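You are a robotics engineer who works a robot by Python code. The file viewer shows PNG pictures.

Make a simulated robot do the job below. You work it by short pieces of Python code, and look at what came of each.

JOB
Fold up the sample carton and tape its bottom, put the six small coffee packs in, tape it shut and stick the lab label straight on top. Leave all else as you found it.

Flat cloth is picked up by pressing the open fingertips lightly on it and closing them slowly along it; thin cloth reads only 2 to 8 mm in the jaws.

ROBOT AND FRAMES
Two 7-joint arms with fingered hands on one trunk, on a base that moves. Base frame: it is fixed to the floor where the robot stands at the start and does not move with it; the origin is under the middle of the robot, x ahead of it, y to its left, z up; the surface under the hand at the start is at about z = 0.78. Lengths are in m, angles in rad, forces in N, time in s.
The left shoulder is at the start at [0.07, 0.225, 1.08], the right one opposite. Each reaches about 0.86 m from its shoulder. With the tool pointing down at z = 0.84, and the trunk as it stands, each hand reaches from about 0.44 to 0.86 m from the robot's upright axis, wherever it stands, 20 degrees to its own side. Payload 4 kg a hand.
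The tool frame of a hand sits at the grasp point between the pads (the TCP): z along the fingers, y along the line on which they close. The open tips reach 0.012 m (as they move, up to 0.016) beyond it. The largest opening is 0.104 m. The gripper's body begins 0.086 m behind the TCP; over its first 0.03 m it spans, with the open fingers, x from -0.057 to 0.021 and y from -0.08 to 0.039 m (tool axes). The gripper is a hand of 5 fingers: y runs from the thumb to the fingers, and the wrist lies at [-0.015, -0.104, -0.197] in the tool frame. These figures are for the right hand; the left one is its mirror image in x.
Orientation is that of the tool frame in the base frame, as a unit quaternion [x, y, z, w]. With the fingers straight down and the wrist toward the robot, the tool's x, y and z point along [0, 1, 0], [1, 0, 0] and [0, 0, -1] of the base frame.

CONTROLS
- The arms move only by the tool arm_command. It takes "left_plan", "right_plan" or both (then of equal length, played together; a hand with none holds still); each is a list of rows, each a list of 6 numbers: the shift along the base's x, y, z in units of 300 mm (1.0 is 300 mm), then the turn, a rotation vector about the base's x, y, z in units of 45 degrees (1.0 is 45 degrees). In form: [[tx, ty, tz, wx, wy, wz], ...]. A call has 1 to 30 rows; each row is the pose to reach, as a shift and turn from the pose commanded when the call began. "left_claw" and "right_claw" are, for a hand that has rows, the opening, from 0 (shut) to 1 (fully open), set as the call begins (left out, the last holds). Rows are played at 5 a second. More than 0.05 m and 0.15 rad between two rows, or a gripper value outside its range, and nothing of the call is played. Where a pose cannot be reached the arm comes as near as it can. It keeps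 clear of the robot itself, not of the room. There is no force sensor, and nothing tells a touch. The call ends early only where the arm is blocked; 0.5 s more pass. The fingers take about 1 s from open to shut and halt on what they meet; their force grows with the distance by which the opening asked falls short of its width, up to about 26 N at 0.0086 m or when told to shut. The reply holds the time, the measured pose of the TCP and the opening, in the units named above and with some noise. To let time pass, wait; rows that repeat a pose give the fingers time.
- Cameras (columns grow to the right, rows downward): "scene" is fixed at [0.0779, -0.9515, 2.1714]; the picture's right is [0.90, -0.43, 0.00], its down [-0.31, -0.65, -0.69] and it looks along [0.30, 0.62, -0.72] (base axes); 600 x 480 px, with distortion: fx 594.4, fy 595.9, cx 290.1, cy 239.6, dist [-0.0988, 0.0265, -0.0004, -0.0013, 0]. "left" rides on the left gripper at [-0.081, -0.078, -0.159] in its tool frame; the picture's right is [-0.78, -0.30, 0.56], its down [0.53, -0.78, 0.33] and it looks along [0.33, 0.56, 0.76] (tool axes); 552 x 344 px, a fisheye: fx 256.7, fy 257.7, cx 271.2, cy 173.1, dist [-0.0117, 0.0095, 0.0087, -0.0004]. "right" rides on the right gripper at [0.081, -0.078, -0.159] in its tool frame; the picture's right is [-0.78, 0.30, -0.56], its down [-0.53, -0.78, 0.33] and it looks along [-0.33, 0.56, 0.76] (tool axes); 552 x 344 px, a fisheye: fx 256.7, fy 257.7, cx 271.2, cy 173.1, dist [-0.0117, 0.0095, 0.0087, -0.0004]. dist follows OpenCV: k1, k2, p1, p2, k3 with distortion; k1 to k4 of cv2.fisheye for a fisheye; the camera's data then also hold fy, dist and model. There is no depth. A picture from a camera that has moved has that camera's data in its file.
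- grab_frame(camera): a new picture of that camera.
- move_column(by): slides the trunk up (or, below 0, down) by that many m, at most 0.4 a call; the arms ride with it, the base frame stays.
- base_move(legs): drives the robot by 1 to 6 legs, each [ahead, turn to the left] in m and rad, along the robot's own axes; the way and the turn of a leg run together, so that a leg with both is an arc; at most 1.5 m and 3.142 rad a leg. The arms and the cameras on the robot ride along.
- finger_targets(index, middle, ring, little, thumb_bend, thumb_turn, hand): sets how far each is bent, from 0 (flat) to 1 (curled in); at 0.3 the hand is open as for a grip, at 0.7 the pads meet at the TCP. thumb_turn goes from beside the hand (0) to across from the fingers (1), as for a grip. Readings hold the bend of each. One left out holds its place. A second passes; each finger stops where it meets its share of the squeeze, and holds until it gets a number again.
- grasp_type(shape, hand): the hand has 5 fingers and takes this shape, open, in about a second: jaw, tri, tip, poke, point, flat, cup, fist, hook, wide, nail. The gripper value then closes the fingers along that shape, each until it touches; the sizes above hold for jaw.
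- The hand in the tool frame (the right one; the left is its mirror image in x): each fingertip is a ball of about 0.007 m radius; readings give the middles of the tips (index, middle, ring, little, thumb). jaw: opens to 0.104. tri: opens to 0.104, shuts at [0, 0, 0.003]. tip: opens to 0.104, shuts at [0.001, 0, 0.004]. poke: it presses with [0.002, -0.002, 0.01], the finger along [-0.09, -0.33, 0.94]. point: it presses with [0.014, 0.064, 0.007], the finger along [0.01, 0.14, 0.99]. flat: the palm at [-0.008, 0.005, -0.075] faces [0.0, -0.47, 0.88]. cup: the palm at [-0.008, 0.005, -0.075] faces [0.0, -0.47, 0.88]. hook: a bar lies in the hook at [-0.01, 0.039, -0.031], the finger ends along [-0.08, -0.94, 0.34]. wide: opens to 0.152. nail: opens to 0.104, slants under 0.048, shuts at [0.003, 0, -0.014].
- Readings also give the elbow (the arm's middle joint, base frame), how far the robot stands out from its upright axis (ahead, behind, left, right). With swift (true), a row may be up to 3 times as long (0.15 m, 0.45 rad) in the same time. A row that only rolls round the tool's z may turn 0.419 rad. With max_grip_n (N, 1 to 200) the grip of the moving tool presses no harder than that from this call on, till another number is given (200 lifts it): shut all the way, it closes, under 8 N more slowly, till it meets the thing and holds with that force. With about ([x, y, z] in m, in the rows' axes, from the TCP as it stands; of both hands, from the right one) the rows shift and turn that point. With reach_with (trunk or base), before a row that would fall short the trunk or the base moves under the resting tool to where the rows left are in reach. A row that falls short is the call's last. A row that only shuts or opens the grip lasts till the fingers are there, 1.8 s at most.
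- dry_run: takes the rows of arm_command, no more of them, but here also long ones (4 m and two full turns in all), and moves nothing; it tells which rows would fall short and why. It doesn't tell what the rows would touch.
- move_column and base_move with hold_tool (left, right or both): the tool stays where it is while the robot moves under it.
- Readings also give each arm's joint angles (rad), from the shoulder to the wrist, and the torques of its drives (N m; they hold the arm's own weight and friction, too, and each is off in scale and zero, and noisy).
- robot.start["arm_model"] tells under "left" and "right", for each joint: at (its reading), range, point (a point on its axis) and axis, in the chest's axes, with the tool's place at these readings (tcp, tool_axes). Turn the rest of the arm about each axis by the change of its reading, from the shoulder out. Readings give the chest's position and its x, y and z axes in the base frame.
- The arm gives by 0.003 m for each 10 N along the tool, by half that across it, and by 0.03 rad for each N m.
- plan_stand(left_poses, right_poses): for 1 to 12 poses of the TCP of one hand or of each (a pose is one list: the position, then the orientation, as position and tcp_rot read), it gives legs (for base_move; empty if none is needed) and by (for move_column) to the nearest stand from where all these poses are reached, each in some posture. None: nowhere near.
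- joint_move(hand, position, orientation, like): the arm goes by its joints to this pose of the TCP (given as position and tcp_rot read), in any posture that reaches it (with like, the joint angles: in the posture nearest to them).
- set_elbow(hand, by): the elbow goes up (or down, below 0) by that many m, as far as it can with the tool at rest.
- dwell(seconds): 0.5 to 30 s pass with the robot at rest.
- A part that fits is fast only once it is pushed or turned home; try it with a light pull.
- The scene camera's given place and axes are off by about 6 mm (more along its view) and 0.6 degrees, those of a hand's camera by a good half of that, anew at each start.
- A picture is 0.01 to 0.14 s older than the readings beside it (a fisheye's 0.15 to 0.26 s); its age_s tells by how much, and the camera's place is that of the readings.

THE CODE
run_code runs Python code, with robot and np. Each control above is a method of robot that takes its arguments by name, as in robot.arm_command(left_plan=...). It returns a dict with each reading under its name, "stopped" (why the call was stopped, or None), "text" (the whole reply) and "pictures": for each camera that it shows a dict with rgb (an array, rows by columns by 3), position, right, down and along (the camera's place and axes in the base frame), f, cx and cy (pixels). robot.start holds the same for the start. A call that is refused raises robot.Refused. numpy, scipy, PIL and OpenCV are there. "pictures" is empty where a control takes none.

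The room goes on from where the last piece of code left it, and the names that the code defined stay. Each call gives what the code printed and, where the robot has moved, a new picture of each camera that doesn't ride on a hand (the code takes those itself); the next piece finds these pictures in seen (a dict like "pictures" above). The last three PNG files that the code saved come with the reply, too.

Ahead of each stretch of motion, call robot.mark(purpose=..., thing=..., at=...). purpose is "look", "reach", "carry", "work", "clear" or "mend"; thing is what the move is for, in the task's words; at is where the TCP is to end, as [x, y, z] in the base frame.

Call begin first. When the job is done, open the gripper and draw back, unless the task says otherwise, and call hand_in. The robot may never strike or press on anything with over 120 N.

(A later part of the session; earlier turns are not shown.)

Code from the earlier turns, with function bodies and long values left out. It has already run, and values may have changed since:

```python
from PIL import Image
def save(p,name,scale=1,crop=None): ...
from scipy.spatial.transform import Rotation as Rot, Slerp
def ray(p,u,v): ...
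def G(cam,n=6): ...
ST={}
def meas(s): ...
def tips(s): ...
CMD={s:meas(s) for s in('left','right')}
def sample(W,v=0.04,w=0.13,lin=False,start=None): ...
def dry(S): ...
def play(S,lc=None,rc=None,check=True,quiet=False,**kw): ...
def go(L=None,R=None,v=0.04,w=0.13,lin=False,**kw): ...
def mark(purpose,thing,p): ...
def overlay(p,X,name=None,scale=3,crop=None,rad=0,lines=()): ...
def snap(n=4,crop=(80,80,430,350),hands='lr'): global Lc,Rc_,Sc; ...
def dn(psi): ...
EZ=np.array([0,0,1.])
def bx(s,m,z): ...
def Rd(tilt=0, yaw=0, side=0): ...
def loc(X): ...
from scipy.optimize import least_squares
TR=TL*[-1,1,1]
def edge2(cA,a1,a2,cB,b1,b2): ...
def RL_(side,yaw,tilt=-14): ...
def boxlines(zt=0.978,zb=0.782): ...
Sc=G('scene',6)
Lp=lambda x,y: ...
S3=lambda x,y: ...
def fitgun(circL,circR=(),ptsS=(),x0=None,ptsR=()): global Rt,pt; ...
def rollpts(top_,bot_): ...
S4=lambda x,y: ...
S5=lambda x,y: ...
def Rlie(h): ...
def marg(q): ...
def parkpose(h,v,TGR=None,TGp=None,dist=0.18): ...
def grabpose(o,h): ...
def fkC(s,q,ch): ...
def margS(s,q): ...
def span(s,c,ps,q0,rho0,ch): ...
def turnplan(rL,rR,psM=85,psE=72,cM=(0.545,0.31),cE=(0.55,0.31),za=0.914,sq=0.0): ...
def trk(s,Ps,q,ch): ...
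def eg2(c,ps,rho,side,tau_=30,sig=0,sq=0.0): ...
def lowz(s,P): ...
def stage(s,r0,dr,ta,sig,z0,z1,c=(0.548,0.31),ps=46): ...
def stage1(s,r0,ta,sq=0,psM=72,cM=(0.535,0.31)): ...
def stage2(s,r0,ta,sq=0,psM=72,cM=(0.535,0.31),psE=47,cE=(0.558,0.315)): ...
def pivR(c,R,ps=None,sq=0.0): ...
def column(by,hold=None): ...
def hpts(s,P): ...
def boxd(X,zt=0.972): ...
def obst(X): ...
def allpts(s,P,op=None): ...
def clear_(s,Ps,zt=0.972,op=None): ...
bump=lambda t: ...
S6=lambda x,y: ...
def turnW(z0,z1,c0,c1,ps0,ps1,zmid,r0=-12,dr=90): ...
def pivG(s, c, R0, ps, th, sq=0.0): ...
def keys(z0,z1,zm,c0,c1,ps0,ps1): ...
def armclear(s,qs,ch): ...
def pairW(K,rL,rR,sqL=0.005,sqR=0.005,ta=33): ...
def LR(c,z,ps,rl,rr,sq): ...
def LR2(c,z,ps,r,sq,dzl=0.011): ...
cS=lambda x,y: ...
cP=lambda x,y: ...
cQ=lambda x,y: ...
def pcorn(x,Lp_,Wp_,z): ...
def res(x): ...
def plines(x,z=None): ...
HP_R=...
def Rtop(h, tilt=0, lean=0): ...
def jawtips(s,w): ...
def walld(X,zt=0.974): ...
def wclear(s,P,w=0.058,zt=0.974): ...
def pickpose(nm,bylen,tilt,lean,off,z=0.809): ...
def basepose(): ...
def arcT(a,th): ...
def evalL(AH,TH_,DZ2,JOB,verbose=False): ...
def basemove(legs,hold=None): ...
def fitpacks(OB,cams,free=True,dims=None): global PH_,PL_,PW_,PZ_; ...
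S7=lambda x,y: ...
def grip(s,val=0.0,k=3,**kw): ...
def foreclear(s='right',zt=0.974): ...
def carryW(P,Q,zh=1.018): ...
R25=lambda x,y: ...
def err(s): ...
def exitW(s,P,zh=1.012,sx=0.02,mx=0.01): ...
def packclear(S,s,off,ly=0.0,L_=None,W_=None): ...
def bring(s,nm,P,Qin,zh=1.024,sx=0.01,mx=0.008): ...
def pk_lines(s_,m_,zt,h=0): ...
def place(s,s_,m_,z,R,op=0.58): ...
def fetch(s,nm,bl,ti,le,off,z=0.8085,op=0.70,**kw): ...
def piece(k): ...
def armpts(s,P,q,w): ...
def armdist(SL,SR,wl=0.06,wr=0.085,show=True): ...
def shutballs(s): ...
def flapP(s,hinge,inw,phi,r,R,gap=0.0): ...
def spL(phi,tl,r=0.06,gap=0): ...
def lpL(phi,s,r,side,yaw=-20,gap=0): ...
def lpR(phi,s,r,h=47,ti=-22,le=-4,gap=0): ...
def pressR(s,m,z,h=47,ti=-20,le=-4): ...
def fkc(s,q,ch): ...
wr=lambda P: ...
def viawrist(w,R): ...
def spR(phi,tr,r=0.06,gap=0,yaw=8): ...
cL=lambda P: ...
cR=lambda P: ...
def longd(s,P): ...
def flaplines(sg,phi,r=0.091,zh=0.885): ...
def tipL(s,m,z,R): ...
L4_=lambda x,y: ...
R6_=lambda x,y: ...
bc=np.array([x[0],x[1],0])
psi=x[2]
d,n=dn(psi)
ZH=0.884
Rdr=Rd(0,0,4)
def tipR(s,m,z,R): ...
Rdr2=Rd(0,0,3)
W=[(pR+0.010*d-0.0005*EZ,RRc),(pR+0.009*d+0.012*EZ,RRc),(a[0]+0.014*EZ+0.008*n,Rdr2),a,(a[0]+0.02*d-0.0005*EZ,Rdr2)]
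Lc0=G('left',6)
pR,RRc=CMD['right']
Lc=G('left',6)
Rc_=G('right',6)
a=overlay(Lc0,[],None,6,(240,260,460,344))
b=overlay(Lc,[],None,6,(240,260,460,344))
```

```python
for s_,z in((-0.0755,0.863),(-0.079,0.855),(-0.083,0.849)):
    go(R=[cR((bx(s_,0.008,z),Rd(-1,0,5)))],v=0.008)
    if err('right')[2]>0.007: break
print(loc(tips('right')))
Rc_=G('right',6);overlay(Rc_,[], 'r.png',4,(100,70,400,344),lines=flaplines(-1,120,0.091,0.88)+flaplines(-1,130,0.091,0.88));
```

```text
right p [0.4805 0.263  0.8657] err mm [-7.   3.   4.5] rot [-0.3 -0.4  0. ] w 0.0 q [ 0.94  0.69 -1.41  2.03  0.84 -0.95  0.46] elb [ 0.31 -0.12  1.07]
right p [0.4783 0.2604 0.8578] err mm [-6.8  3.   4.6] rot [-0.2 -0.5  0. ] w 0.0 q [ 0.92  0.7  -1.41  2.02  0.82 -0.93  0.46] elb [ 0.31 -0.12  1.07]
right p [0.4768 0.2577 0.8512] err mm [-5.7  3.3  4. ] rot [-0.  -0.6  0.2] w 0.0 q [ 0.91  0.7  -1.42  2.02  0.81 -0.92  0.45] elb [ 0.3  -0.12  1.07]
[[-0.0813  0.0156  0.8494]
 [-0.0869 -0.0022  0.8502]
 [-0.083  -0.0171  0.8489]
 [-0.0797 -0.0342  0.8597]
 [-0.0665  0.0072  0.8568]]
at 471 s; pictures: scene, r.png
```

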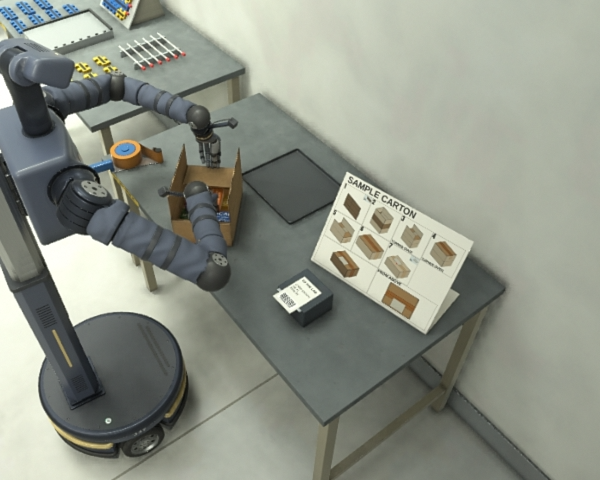

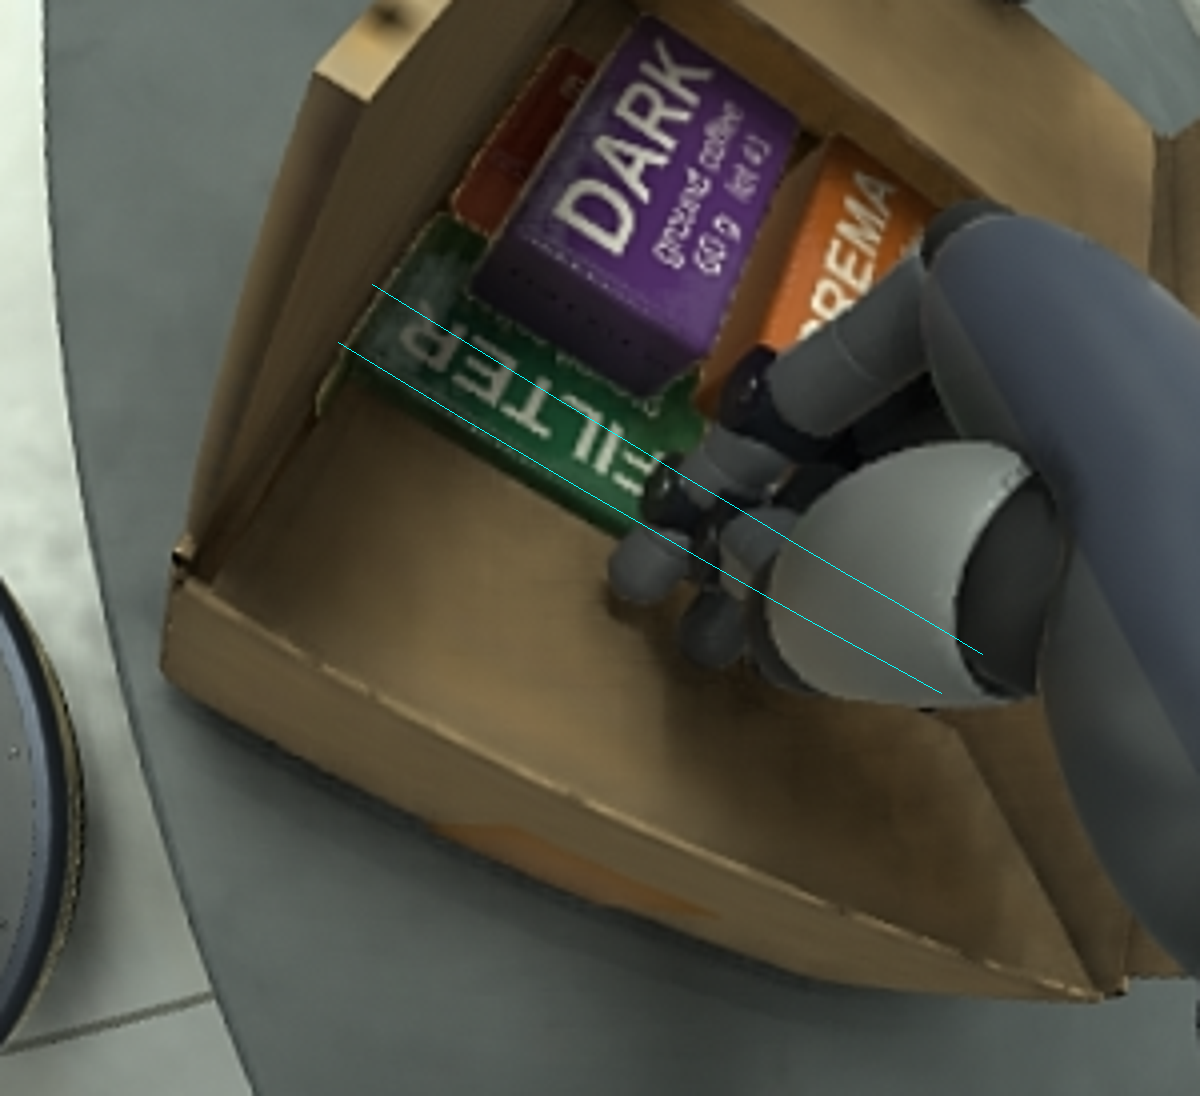

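```python
def lpL(phi,s,r,sd,yw,ti,g=0): return flapP('left',bx(s,0.0905,ZH),-n,phi,r,RL_(sd,yw,ti),g)
pL,RLc=CMD['left'];pR,RRc=CMD['right']
aL=lpL(0,0.03,0.06,-18,-5,-22,0.016);aR=lpR(0,0.022,0.06,gap=0.014)
slR=Slerp([0,1],Rot.from_matrix([RRc,aR[1]]));slL=Slerp([0,1],Rot.from_matrix([RLc,aL[1]]))
WR=[cR((bx(-0.075,0.008,0.872),RRc)),cR((bx(-0.073,0.004,0.93),slR(0.1).as_matrix())),cR((bx(-0.055,-0.03,1.005),slR(0.4).as_matrix()))]
WL=[(pL+0.012*EZ,RLc),cL((bx(0.12,0.0,0.95),slL(0.1).as_matrix())),cL((bx(0.09,0.04,1.008),slL(0.4).as_matrix()))]
S=sample({'left':WL,'right':WR},[0.015,0.035,0.04],0.13);print([longd('right',P) for P in S['right']],[longd('left',P) for P in S['left']]);armdist(S['left'],S['right'],0,0)
mark('reach','long top flaps',aR[0]);play(S)
snap()
fl=flaplines(-1,80,0.091,0.88)+flaplines(-1,90,0.091,0.88)+flaplines(1,90,0.091,0.88)+boxlines(0.882)[:12:3]
overlay(Rc_,[], 'r.png',4,(60,60,400,344),lines=fl);overlay(Lc,[], 'l.png',4,(200,100,500,344),lines=fl);overlay(Sc,[], 's.png',10,(150,130,270,260),lines=fl);
```

```text
[0.024, 0.023, 0.027, 0.03, 0.025, 0.027] [0.04, 0.046, 0.044, 0.035, 0.021, 0.022]
E 0.0 0.0 qL [ 1.35  0.71 -1.34  2.01  1.09 -1.74  2.14] qR [ 1.15  0.74 -1.2   1.91  1.55 -0.98 -0.17]
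[0.095, 0.09, 0.087, 0.081, 0.07, 0.071]
left p [0.5671 0.408  1.007 ] err mm [-5.8 -2.1 -0. ] rot [-0.8  0.2  1. ] w 0.0 q [ 1.33  0.71 -1.32  2.03  1.09 -1.76  2.16] elb [0.43 0.72 1.18]
right p [0.5248 0.2521 1.0053] err mm [-4.6  2.2  2.1] rot [-0.3 -0.4 -0. ] w 0.0 q [ 1.18  0.75 -1.24  1.94  1.54 -0.96 -0.14] elb [ 0.33 -0.14  1.14]
at 473 s; pictures: scene, r.png, l.png, s.png
```

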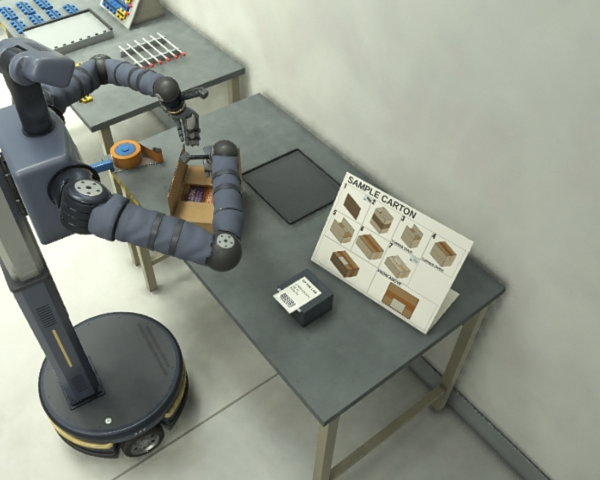

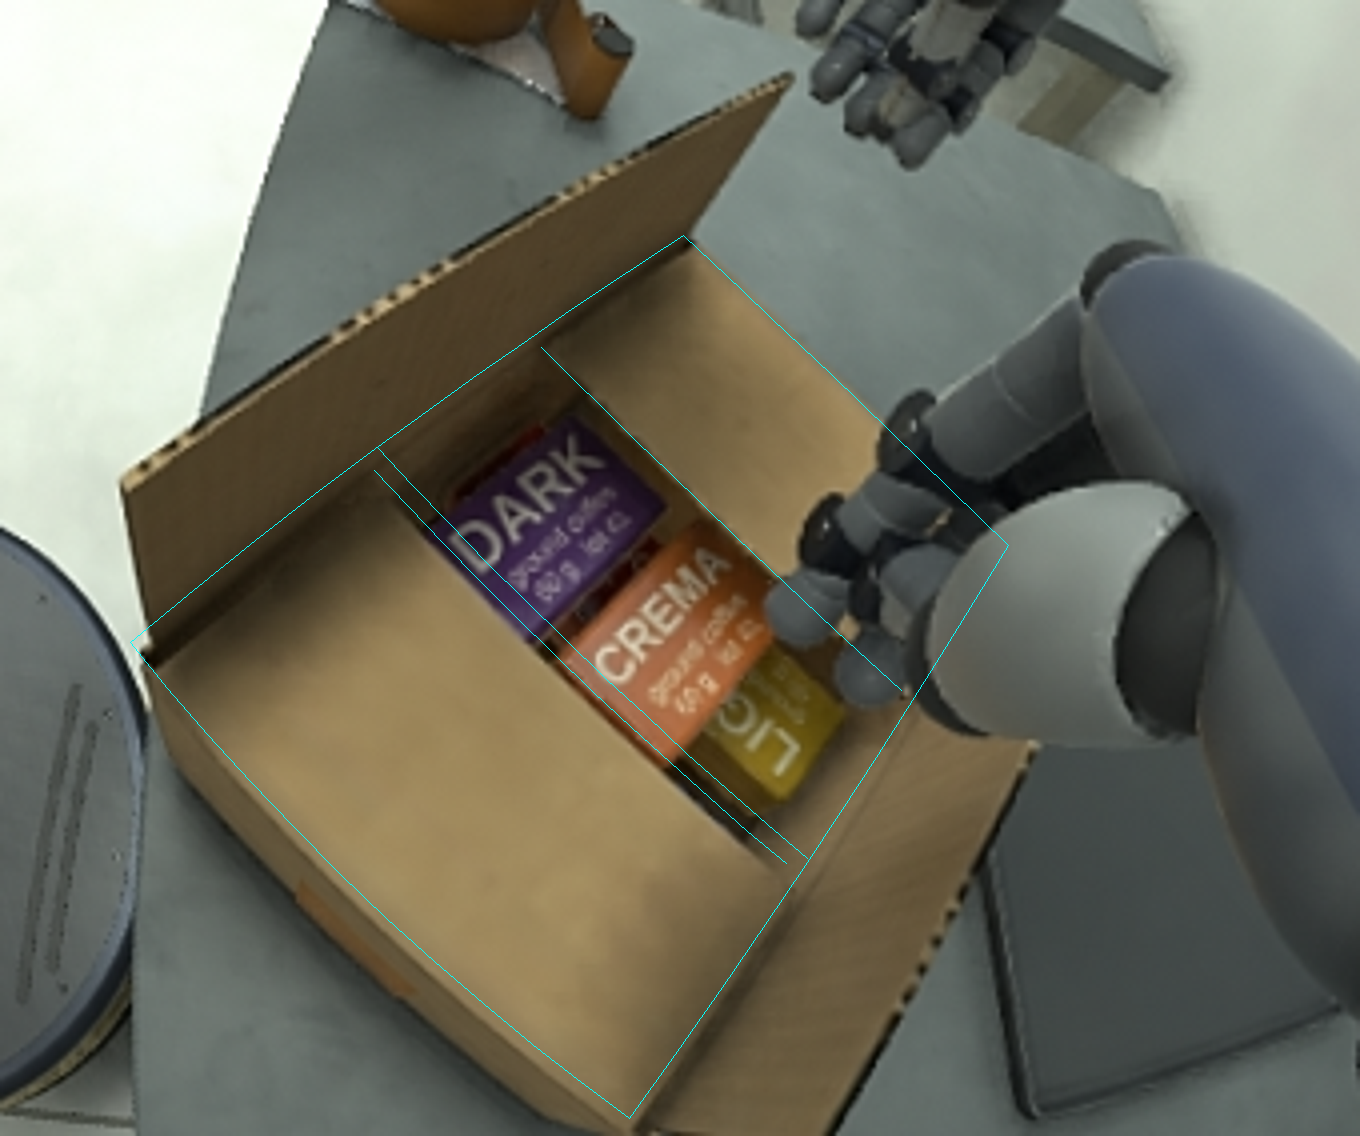

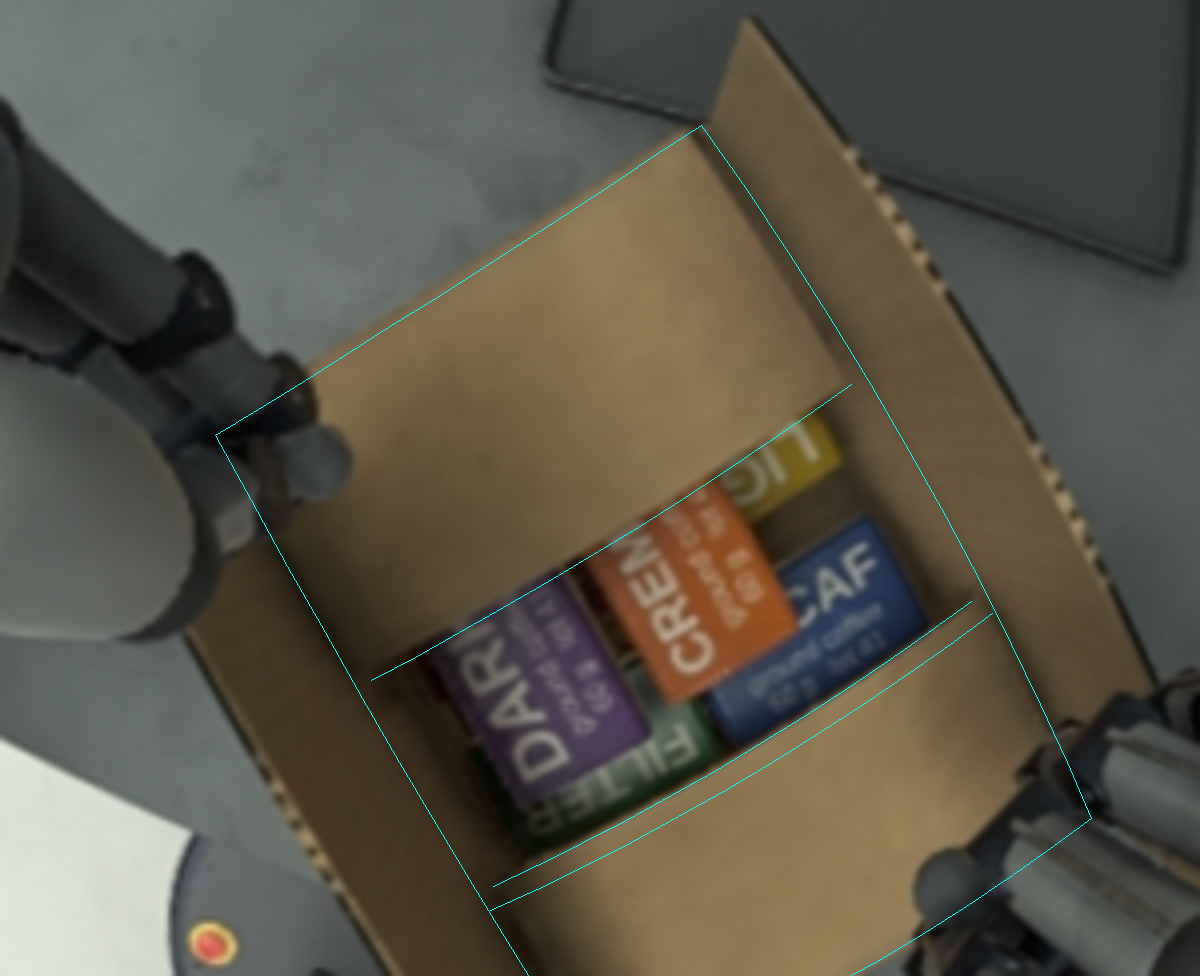

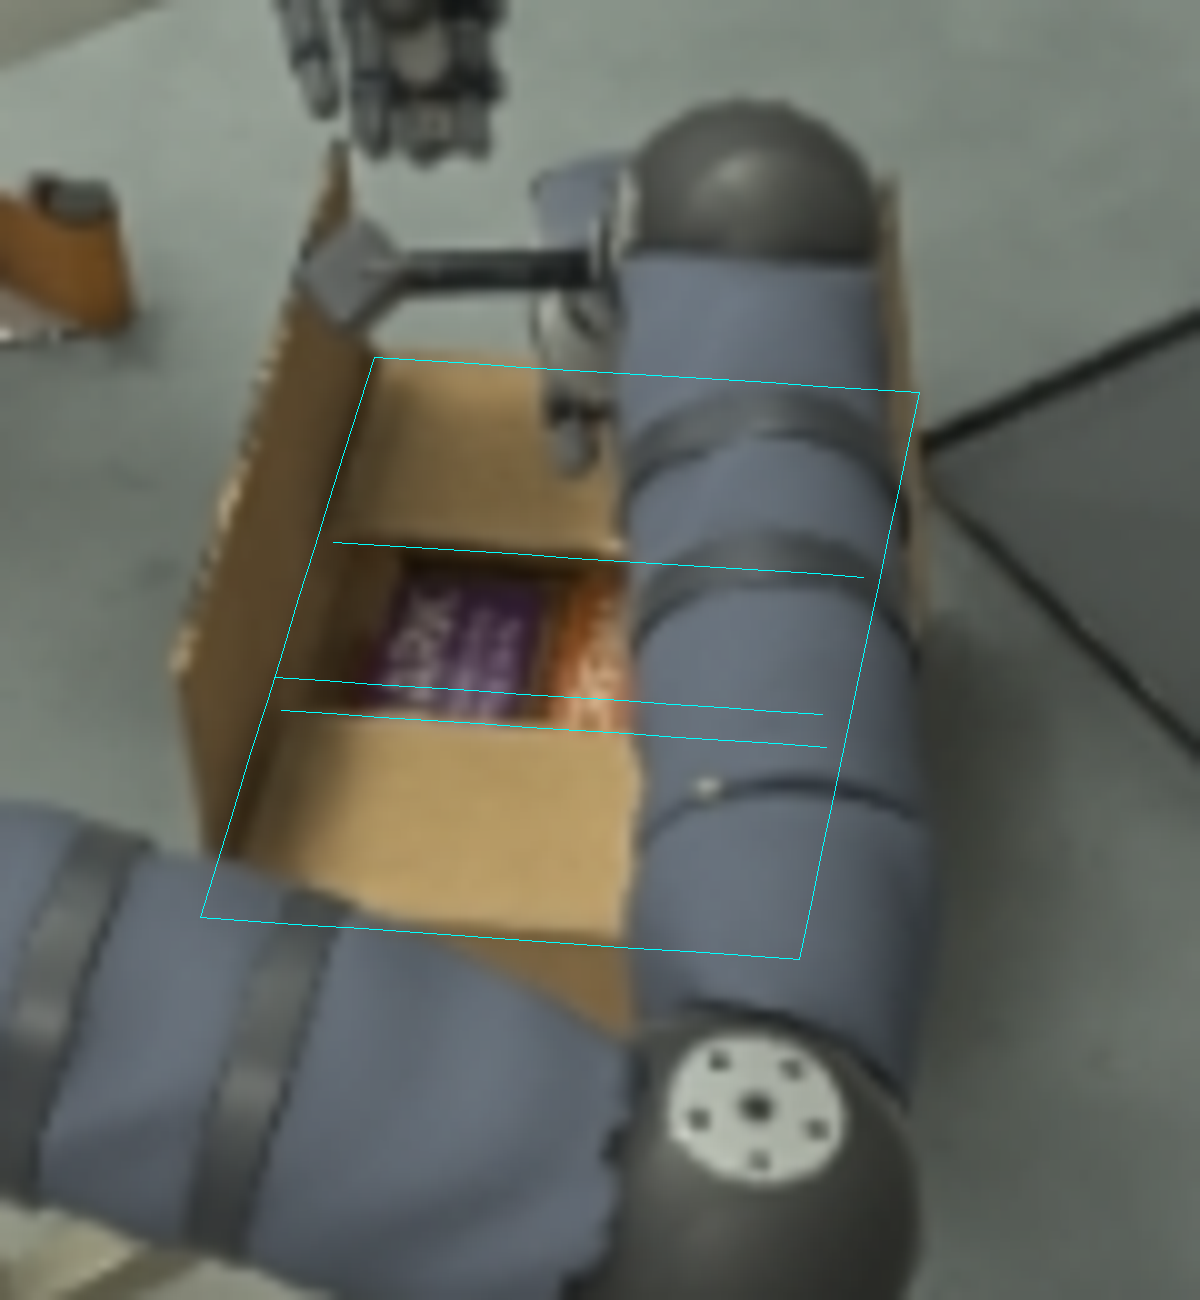

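```python
EL=np.array([-0.0048,-0.003,0.001]);ER=np.array([-0.0048,0.002,0.0018])
TR=np.array(ST['right_fingertips']);TL=np.array(ST['left_fingertips']);print(TR,TL)
aL=lpL(0,0.025,0.06,-18,-5,-22,0.014);aR=lpR(0,0.02,0.06,gap=0.012)
WL=[(aL[0]+0.062*EZ-0.008*n+0.008*d,aL[1]),aL,lpL(0,0.025,0.06,-18,-5,-22),lpL(25,0.025,0.058,-18,-8,-20),lpL(50,0.022,0.054,-18,-12,-18)]
WR=[(aR[0]+0.062*EZ+0.008*n-0.008*d,aR[1]),aR,lpR(0,0.02,0.06),lpR(22,0.022,0.06),lpR(46,0.026,0.06)]
S=sample({'left':[cL(P) for P in WL],'right':[cR(P) for P in WR]},[0.035,0.022,0.012,0.012,0.012],0.12);print(len(S['left']),dry(S)[:200])
print([loc(P[0]).round(3).tolist() for P in WL],[loc(P[0]).round(3).tolist() for P in WR])
print([longd('right',P) for P in S['right'][:10]],[longd('left',P) for P in S['left'][:10]]);armdist(S['left'],S['right'],0,0)
WL2=[lpL(72,0.016,0.05,-18,-16,-16),lpL(90,0.012,0.045,-18,-20,-14)];WR2=[lpR(68,0.034,0.06),lpR(85,0.042,0.062)]
def handd(PL_,PR_):
    o=[]
    for s,P in(('left',PL_),('right',PR_)):
        b=shutballs(s);k=[0,1,2,3,4,5,6,7,10];o.append((np.r_[hpts(s,P)[k],P[0]+b[:,:3]@P[1].T],np.r_[HP_R[k,3],b[:,3]]))
    D=np.linalg.norm(o[0][0][:,None]-o[1][0][None],axis=2)-o[0][1][:,None]-o[1][1][None];return D.min().round(3).item(),tuple(int(i) for i in np.unravel_index(D.argmin(),D.shape))
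print([handd(a,b) for a,b in zip(WL+WL2,WR+WR2)],[handd(WL2[-1],pressR(s_,m_,0.892)) for s_,m_ in((0.06,-0.02),(0.08,-0.01),(0.092,-0.003))])
```

```text
[[ 0.0065  0.0001  0.0021]
 [-0.0116 -0.004   0.    ]
 [-0.0267  0.0031 -0.0006]
 [-0.043   0.0064 -0.0118]
 [-0.001   0.0167 -0.006 ]] [[-0.0062  0.0007  0.0031]
 [ 0.0128  0.0027  0.0037]
 [ 0.028   0.0042 -0.0002]
 [ 0.0415  0.0056 -0.0115]
 [ 0.0021  0.0022 -0.0013]]
14 every row is in reach
left fingertips at the last pose, as now bent (base frame): [[0.432, 0.458, 0.929], [0.421, 0.47, 0.921], [0.411, 0.482, 0.919], [0.401, 0.497, 0.924], [0.428, 0.466, 0.93]]
righ
[[0.033, 0.115, 1.006], [0.025, 0.123, 0.944], [0.025, 0.109, 0.944], [0.025, 0.08, 0.943], [0.022, 0.058, 0.929]] [[0.012, -0.12, 1.006], [0.02, -0.128, 0.944], [0.02, -0.116, 0.944], [0.022, -0.084, 0.946], [0.026, -0.057, 0.936]]
[0.014, 0.016, 0.018, 0.026, 0.028, 0.019, 0.017, 0.013, 0.001, -0.01] [0.012, 0.012, 0.017, 0.02, 0.019, 0.01, 0.012, 0.008, -0.005, -0.012]
E 0.0 0.0 qL [ 0.95  0.7  -1.3   2.25  0.57 -1.66  2.17] qR [ 0.93  0.31 -0.88  1.18  1.79 -1.32 -1.18]
[0.1, 0.141, 0.168, 0.188, 0.199, 0.206, 0.21, 0.202, 0.178, 0.156, 0.135, 0.115, 0.095, 0.076]
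[(0.198, (14, 15)), (0.212, (14, 15)), (0.186, (14, 15)), (0.125, (14, 14)), (0.075, (14, 14)), (0.045, (14, 14)), (0.028, (15, 15))] [(0.009, (15, 15)), (0.015, (15, 15)), (0.023, (15, 14))]
at 473 s; pictures: scene
```

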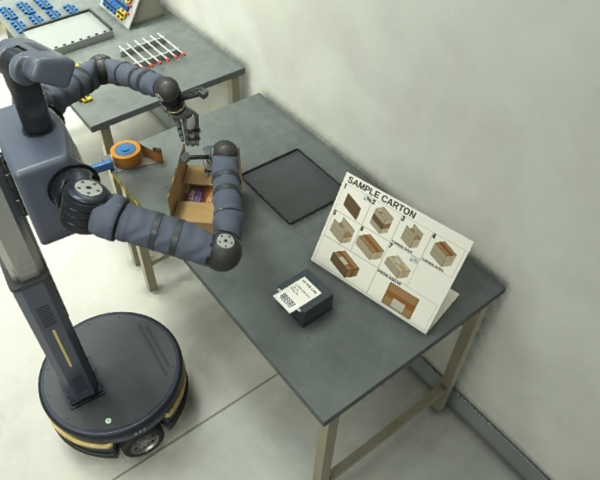

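```python
mark('work','long top flaps',WR[-1][0]);play(S)
print(loc(tips('left')),loc(tips('right')))
snap()
def longlines(sg,phi,zh=None):
    zh=zh or ZH;a=np.radians(phi);m_=sg*(0.0905-0.091*np.sin(a));z=zh+0.091*np.cos(a);return [(bx(0.133,m_,z),bx(-0.133,m_,z))]
fl=longlines(1,50)+longlines(-1,46)+boxlines(0.884)[:12:3]
overlay(Rc_,[], 'r.png',2.2,lines=fl);overlay(Lc,[], 'l.png',2.2,lines=fl);overlay(Sc,[], 's.png',8,(140,120,280,260),lines=fl);
```

```text
left p [0.5099 0.3702 0.9298] err mm [-5.  -0.9  1.5] rot [-0.8  0.2  0.9] w 0.0 q [ 1.12  0.72 -1.48  2.26  0.64 -1.59  2.31] elb [0.4  0.73 1.12]
right p [0.597  0.2931 0.9377] err mm [-6.2  0.6  4. ] rot [-0.2 -0.5  0.1] w 0.0 q [ 1.04  0.4  -1.12  1.22  2.   -1.17 -1.2 ] elb [ 0.38 -0.04  1.08]
[[0.0208 0.0544 0.9294]
 [0.0271 0.0694 0.9211]
 [0.0324 0.084  0.9186]
 [0.0397 0.0994 0.9234]
 [0.0263 0.0614 0.9297]] [[ 0.0178 -0.057   0.9376]
 [ 0.0299 -0.0672  0.9355]
 [ 0.0468 -0.0719  0.9376]
 [ 0.0571 -0.0853  0.9484]
 [ 0.0358 -0.0479  0.95  ]]
at 476 s; pictures: scene, r.png, l.png, s.png
```

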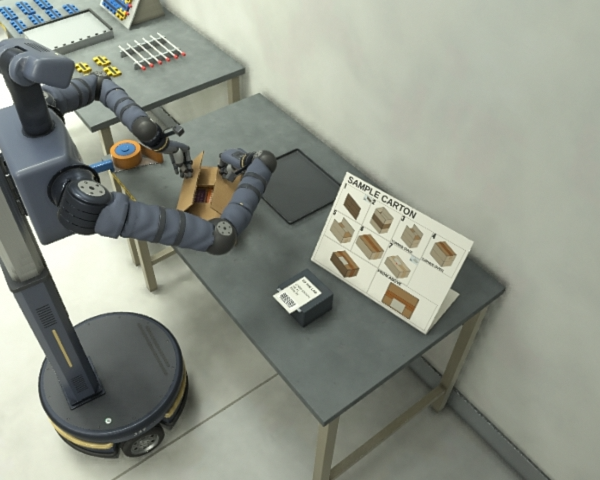

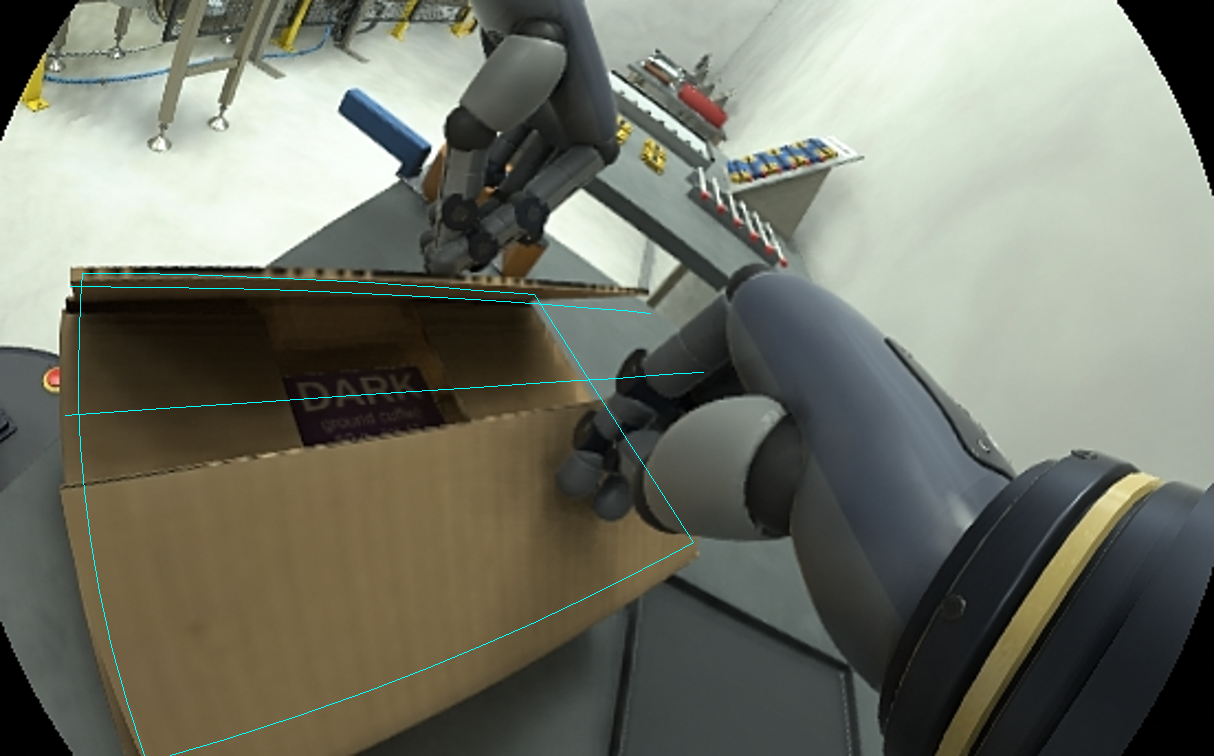

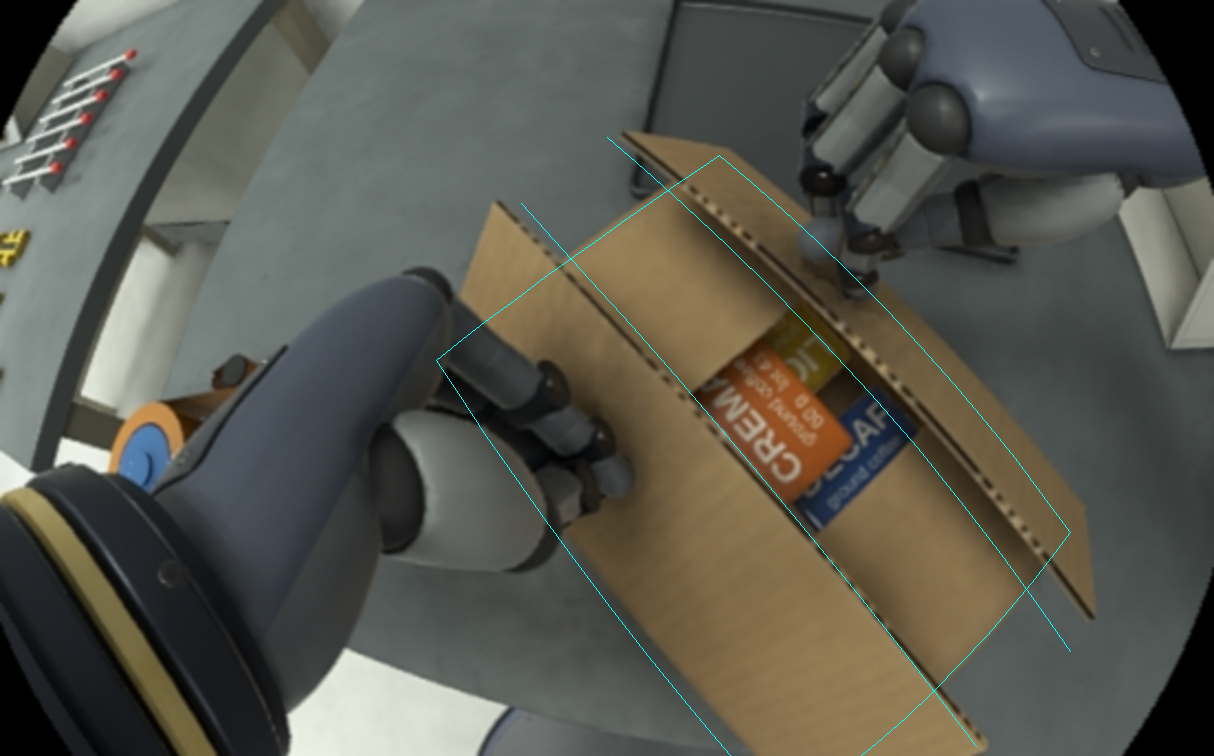

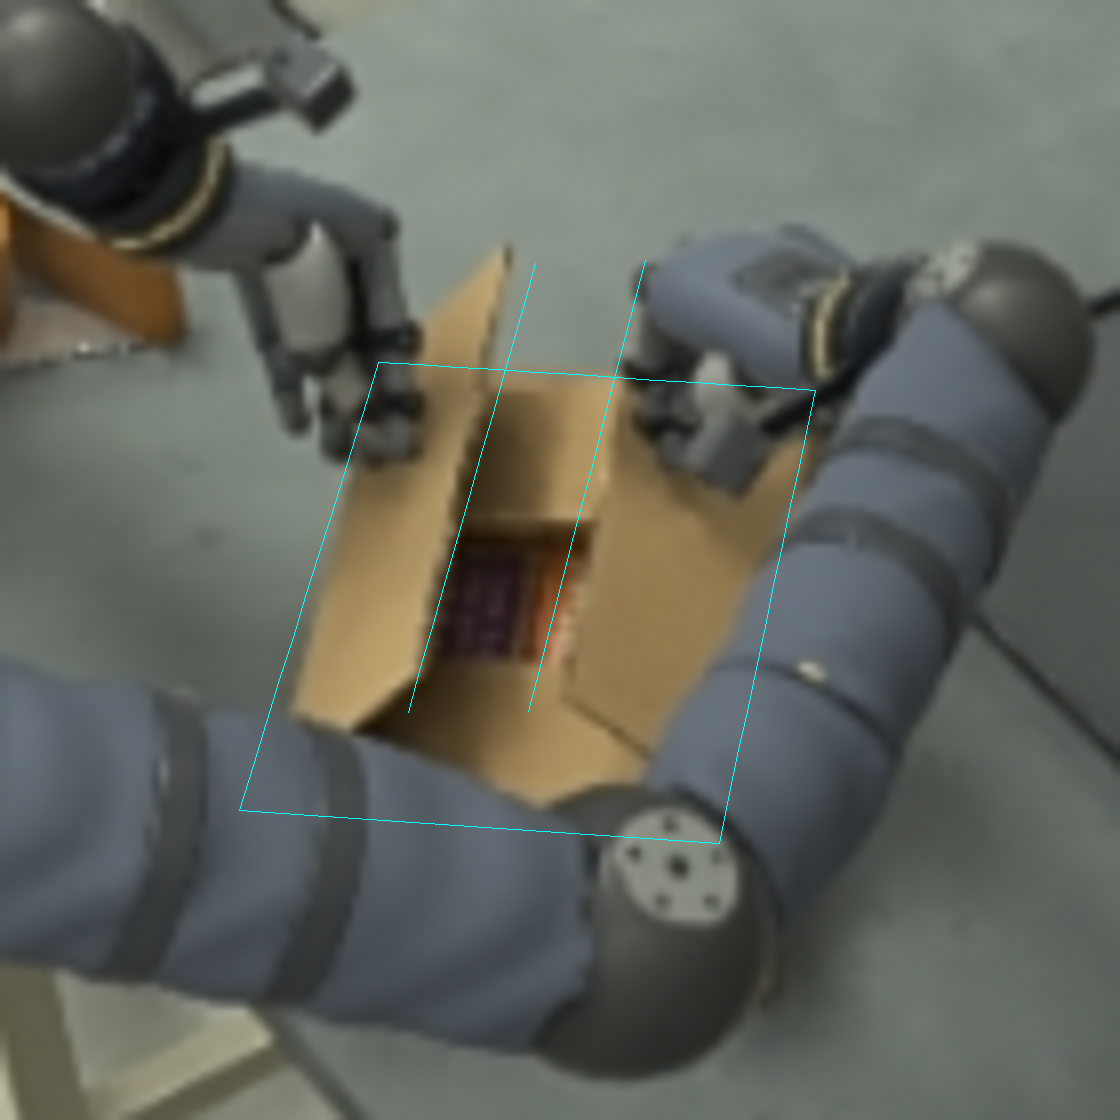

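```python
def fitflaps(obs,x0,freez=True):
    # obs: (cam,uv,s,side,r): side=+1 left flap, -1 right flap, r from the hinge
    def res(x):
        dd,nn=dn(x[2]);r=[]
        for cam,uv,s_,sg,rr in obs:
            a=np.radians(x[3] if sg>0 else x[4]);X=np.array([x[0],x[1],0])+s_*dd+sg*(0.0905-rr*np.sin(a)+0.002*np.cos(a))*nn+(x[5]+rr*np.cos(a)+0.002*np.sin(a))*EZ
            ry=ray(cam,*uv);ry=ry/np.linalg.norm(ry);w=X-cam['position'];r+=list(w-(w@ry)*ry)
        return np.r_[r,(x[5]-x0[5])*(0.05 if freez else 10),(x[3]-x0[3])*1e-6,(x[4]-x0[4])*1e-6]
    o=least_squares(res,x0,x_scale=[1,1,500,500,500,1]);print('fit',o.x.round(4),'res mm',(np.linalg.norm(o.fun[:-3].reshape(-1,3),axis=1)*1000).round(1));return o.x
x=fitflaps([(Lc,Lp(728,149),0.133,-1,0),(Lc,Lp(1085,507),-0.133,-1,0),(Lc,Lp(622,132),0.133,-1,0.09),(Lc,Lp(1095,618),-0.133,-1,0.09),(Lc,Lp(498,201),0.133,1,0.09),(Lc,Lp(986,745),-0.133,1,0.09),(Rc_,Lp(699,552),0.133,-1,0),(Rc_,Lp(71,268),-0.133,1,0.09),(Rc_,Lp(648,292),0.133,1,0.09),(Rc_,Lp(62,488),-0.133,-1,0.09)],[bc[0],bc[1],psi,42,36,0.884])
print(loc([x[0],x[1],0]))
```

```text
fit [ 0.5464  0.3052 49.9305 39.9751 46.3154  0.8811] res mm [1.9 2.6 0.8 1.9 2.3 3.9 0.3 2.2 1.9 1.9]
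[-0.0006 -0.0108  0.    ]
at 476 s; pictures: none, as the robot has not moved
```

```python
bc=np.array([x[0],x[1],0]);psi=x[2];d,n=dn(psi);ZH=0.8825
def tipP(s,sg,phi,s_,r,R,gap=0.0):
    a=np.radians(phi);inw=-sg*n;e=np.cos(a)*EZ+np.sin(a)*inw;m=np.sin(a)*EZ-np.cos(a)*inw;b=(TL if s=='left' else TR)[:3]@R.T
    return bx(s_,sg*0.0905,ZH)+r*e+m*((-b@m).max()+0.009+gap),R
RRl=Rtop(psi+47,-22,-4)
WL=[tipP('left',1,58,0.018,0.05,RL_(-15,-14,-16)),tipP('left',1,76,0.012,0.05,RL_(-10,-18,-13))]
WR=[tipP('right',-1,58,0.032,0.068,RRl),tipP('right',-1,72,0.042,0.066,RRl)]
WL2=[tipP('left',1,86,0.008,0.05,RL_(-6,-20,-11)),tipP('left',1,90.5,0.007,0.05,RL_(-4,-20,-10))]
WR2=[tipP('right',-1,80,0.052,0.066,RRl),tipP('right',-1,84,0.06,0.066,RRl)]
print(loc(meas('left')[0]),[loc(P[0]).round(3).tolist() for P in WL+WL2]);print(loc(meas('right')[0]),[loc(P[0]).round(3).tolist() for P in WR+WR2]);print([handd(a,b) for a,b in zip(WL+WL2,WR+WR2)])
mark('work','long top flaps',WR2[-1][0])
go(L=[cL(P) for P in WL],R=[cR(P) for P in WR],v=0.008,w=0.08)
if err('left')[2]<0.006 and err('right')[2]<0.007:
    go(L=[cL(P) for P in WL2],R=[cR(P) for P in WR2],v=0.006,w=0.06)
print(loc(tips('left')),loc(tips('right')))
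snap()
fl=longlines(1,90)+longlines(-1,84)+boxlines(0.884)[:12:3]
overlay(Rc_,[], 'r.png',2.2,lines=fl);overlay(Lc,[], 'l.png',2.2,lines=fl);overlay(Sc,[], 's.png',8,(140,120,280,260),lines=fl);
```

```text
[0.0262 0.0697 0.9298] [[0.018, 0.055, 0.92], [0.012, 0.045, 0.908], [0.008, 0.042, 0.9], [0.007, 0.04, 0.897]]
[ 0.0233 -0.0465  0.9377] [[0.032, -0.04, 0.93], [0.042, -0.031, 0.914], [0.052, -0.028, 0.905], [0.06, -0.026, 0.9]]
[(0.054, (14, 14)), (0.03, (15, 15)), (0.019, (15, 14)), (0.019, (15, 14))]
left p [0.5205 0.3431 0.9108] err mm [-3.9 -3.3  4.3] rot [-1.   0.1  0.9] w 0.0 q [ 1.15  0.55 -1.55  2.11  0.64 -1.69  2.25] elb [0.43 0.67 1.11]
right p [0.5973 0.3175 0.9176] err mm [-5.   2.4  5.1] rot [-0.1 -0.4  0.2] w 0.0 q [ 1.02  0.32 -1.13  1.15  1.98 -1.18 -1.26] elb [ 0.38 -0.01  1.07]
left p [0.5219 0.3376 0.9013] err mm [-2.9 -1.9  5.5] rot [-0.6 -0.3  0.9] w 0.0 q [ 1.17  0.46 -1.57  2.03  0.68 -1.76  2.19] elb [0.44 0.65 1.11]
right p [0.6016 0.3354 0.9028] err mm [-8.1  3.   4.3] rot [ 0.  -0.4  0.2] w 0.0 q [ 1.02  0.26 -1.13  1.06  1.97 -1.17 -1.29] elb [0.39 0.   1.07]
[[0.007  0.0335 0.8999]
 [0.0147 0.0487 0.8969]
 [0.022  0.0645 0.8971]
 [0.0296 0.0776 0.9061]
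 [0.012  0.041  0.902 ]] [[ 0.0517 -0.024   0.9025]
 [ 0.061  -0.0351  0.9016]
 [ 0.0815 -0.038   0.9027]
 [ 0.0918 -0.0514  0.9134]
 [ 0.073  -0.0136  0.9184]]
at 479 s; pictures: scene, r.png, l.png, s.png
```

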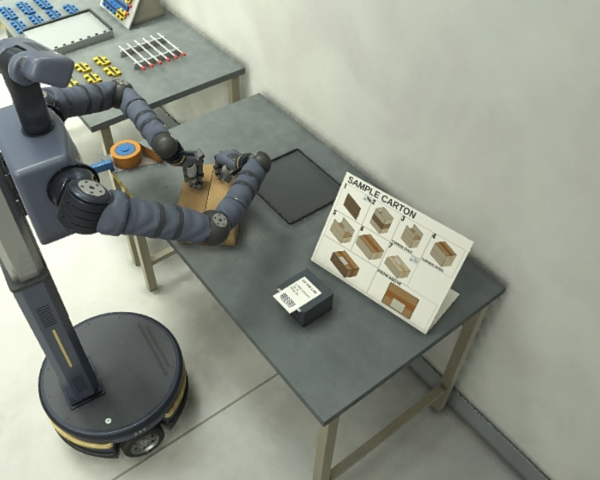

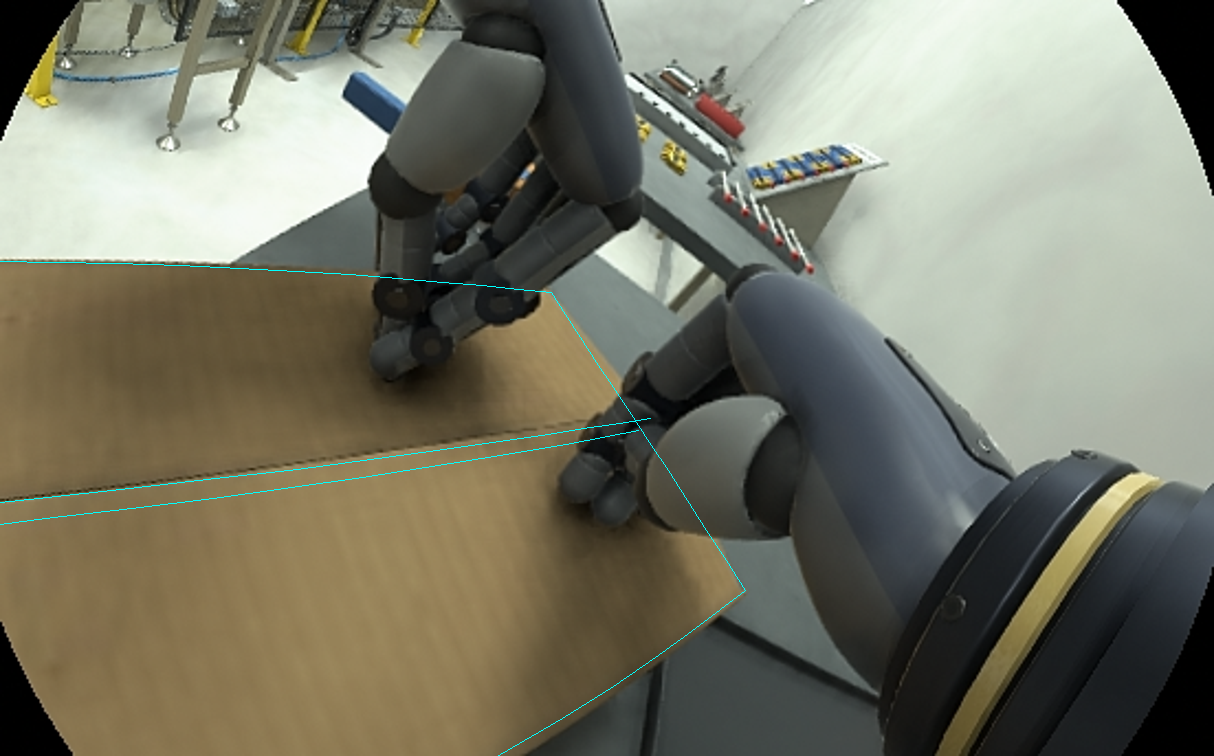

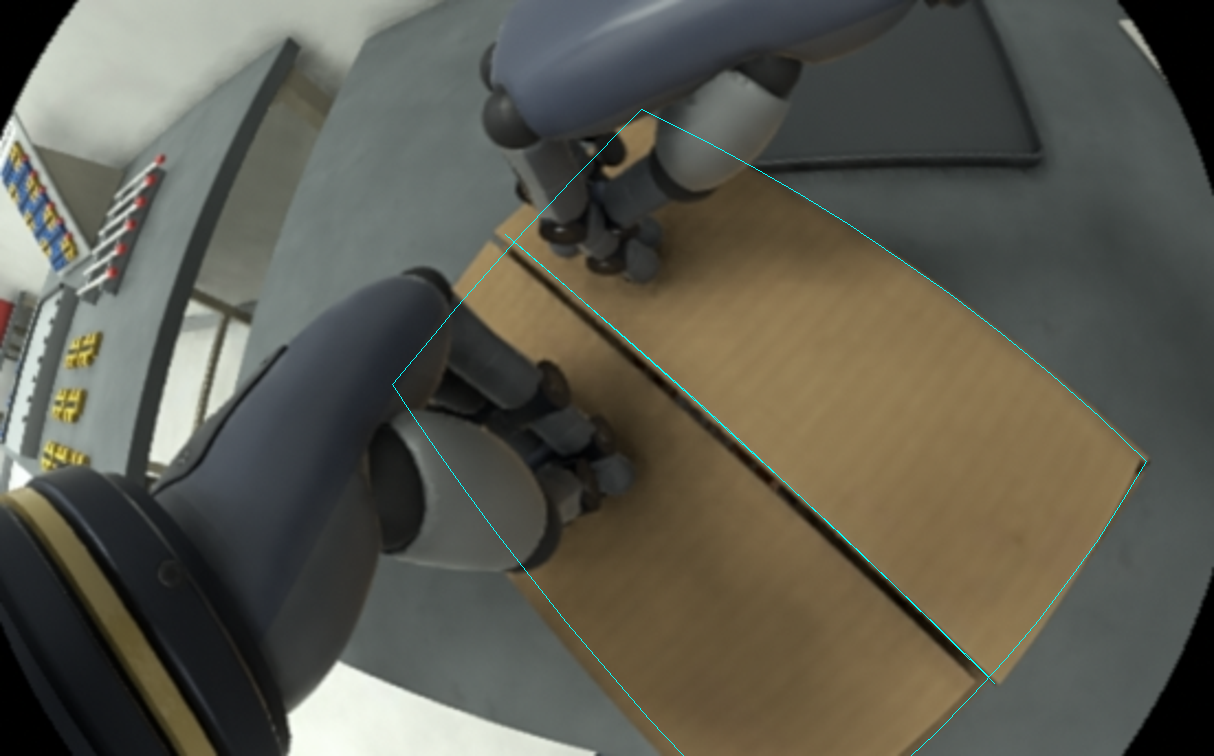

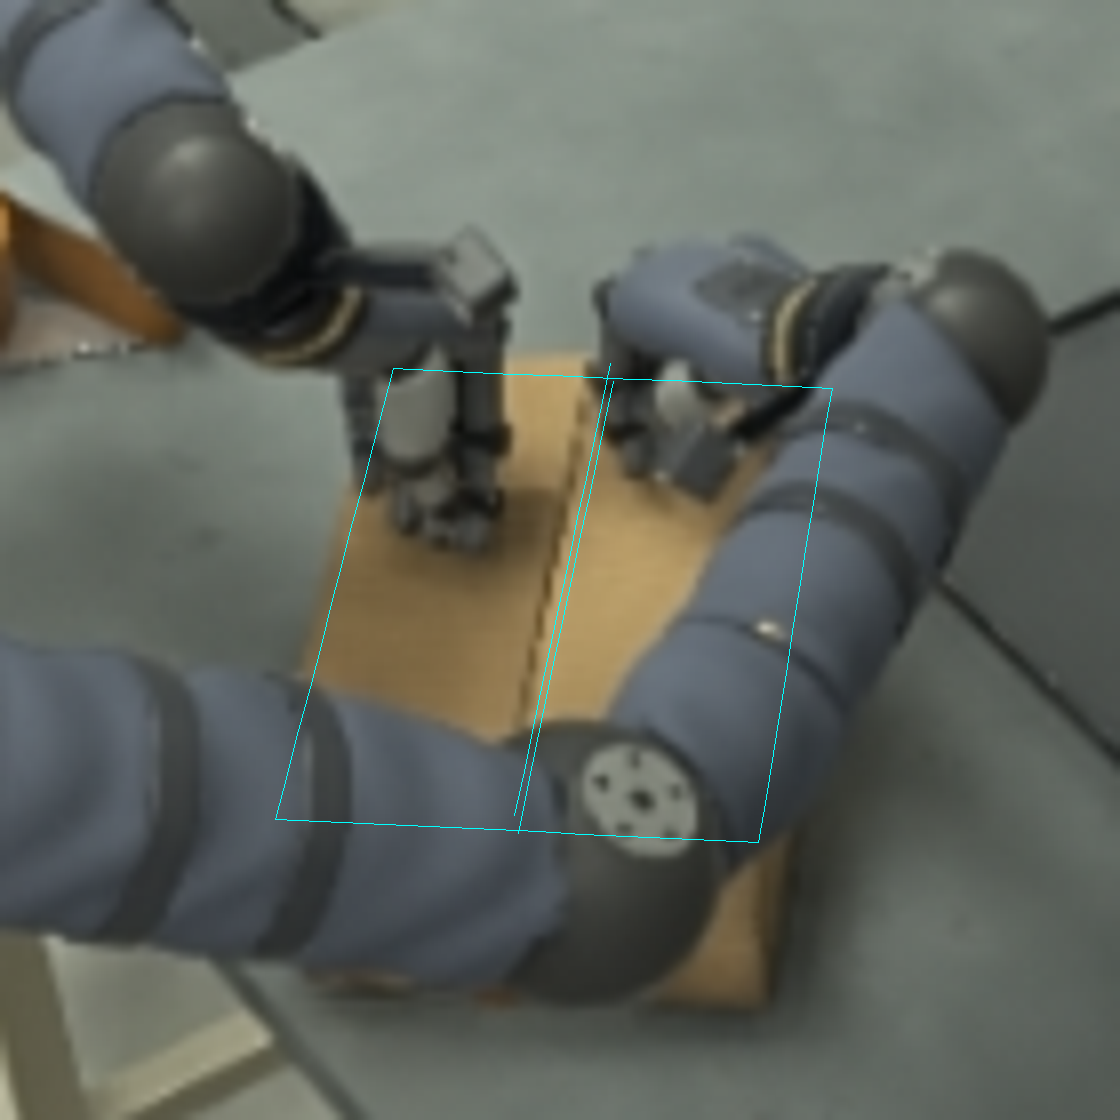

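```python
x=fitflaps([(Lc,Lp(650,115),0.133,-1,0),(Lc,Lp(1143,460),-0.133,-1,0),(Lc,Lp(497,230),0.133,-1,0.09),(Lc,Lp(997,683),-0.133,-1,0.09),(Lc,Lp(490,243),0.133,1,0.09),(Lc,Lp(977,681),-0.133,1,0.09),(Rc_,Lp(552,292),0.133,1,0)],[bc[0],bc[1],psi,84,84,0.883],False)
print(loc([x[0],x[1],0]))
X,dr=edge2(Lc,Lp(497,230),Lp(997,683),Rc_,Lp(0,499),Lp(585,419));print('right flap tip edge',loc(X),dr@np.array([d,n,EZ]).T)
X,dr=edge2(Lc,Lp(508,573),Lp(655,755),Rc_,Lp(0,260),Lp(552,292));print('left hinge edge',loc(X),dr@np.array([d,n,EZ]).T)
X,dr=edge2(Lc,Lp(750,166),Lp(1143,460),Rc_,Lp(520,755),Lp(720,615));print('right hinge edge',loc(X),dr@np.array([d,n,EZ]).T)
save(Lc,'l.png',8,(380,230,540,344));save(Rc_,'r.png',5,(0,150,300,280))
```

```text
fit [ 0.5457  0.307  49.9747 84.9468 82.5096  0.883 ] res mm [7.8 2.1 0.9 0.5 5.1 4.4 0.7]
[0.0009 0.0017 0.    ]
right flap tip edge [0.001  0.0003 0.8963] [-0.9998 -0.0066 -0.0193]
left hinge edge [0.0037 0.104  0.8745] [-0.9996  0.0224 -0.0178]
right hinge edge [ 0.0033 -0.0966  0.8751] [-0.9995 -0.0123 -0.028 ]
at 479 s; pictures: l.png, r.png
```

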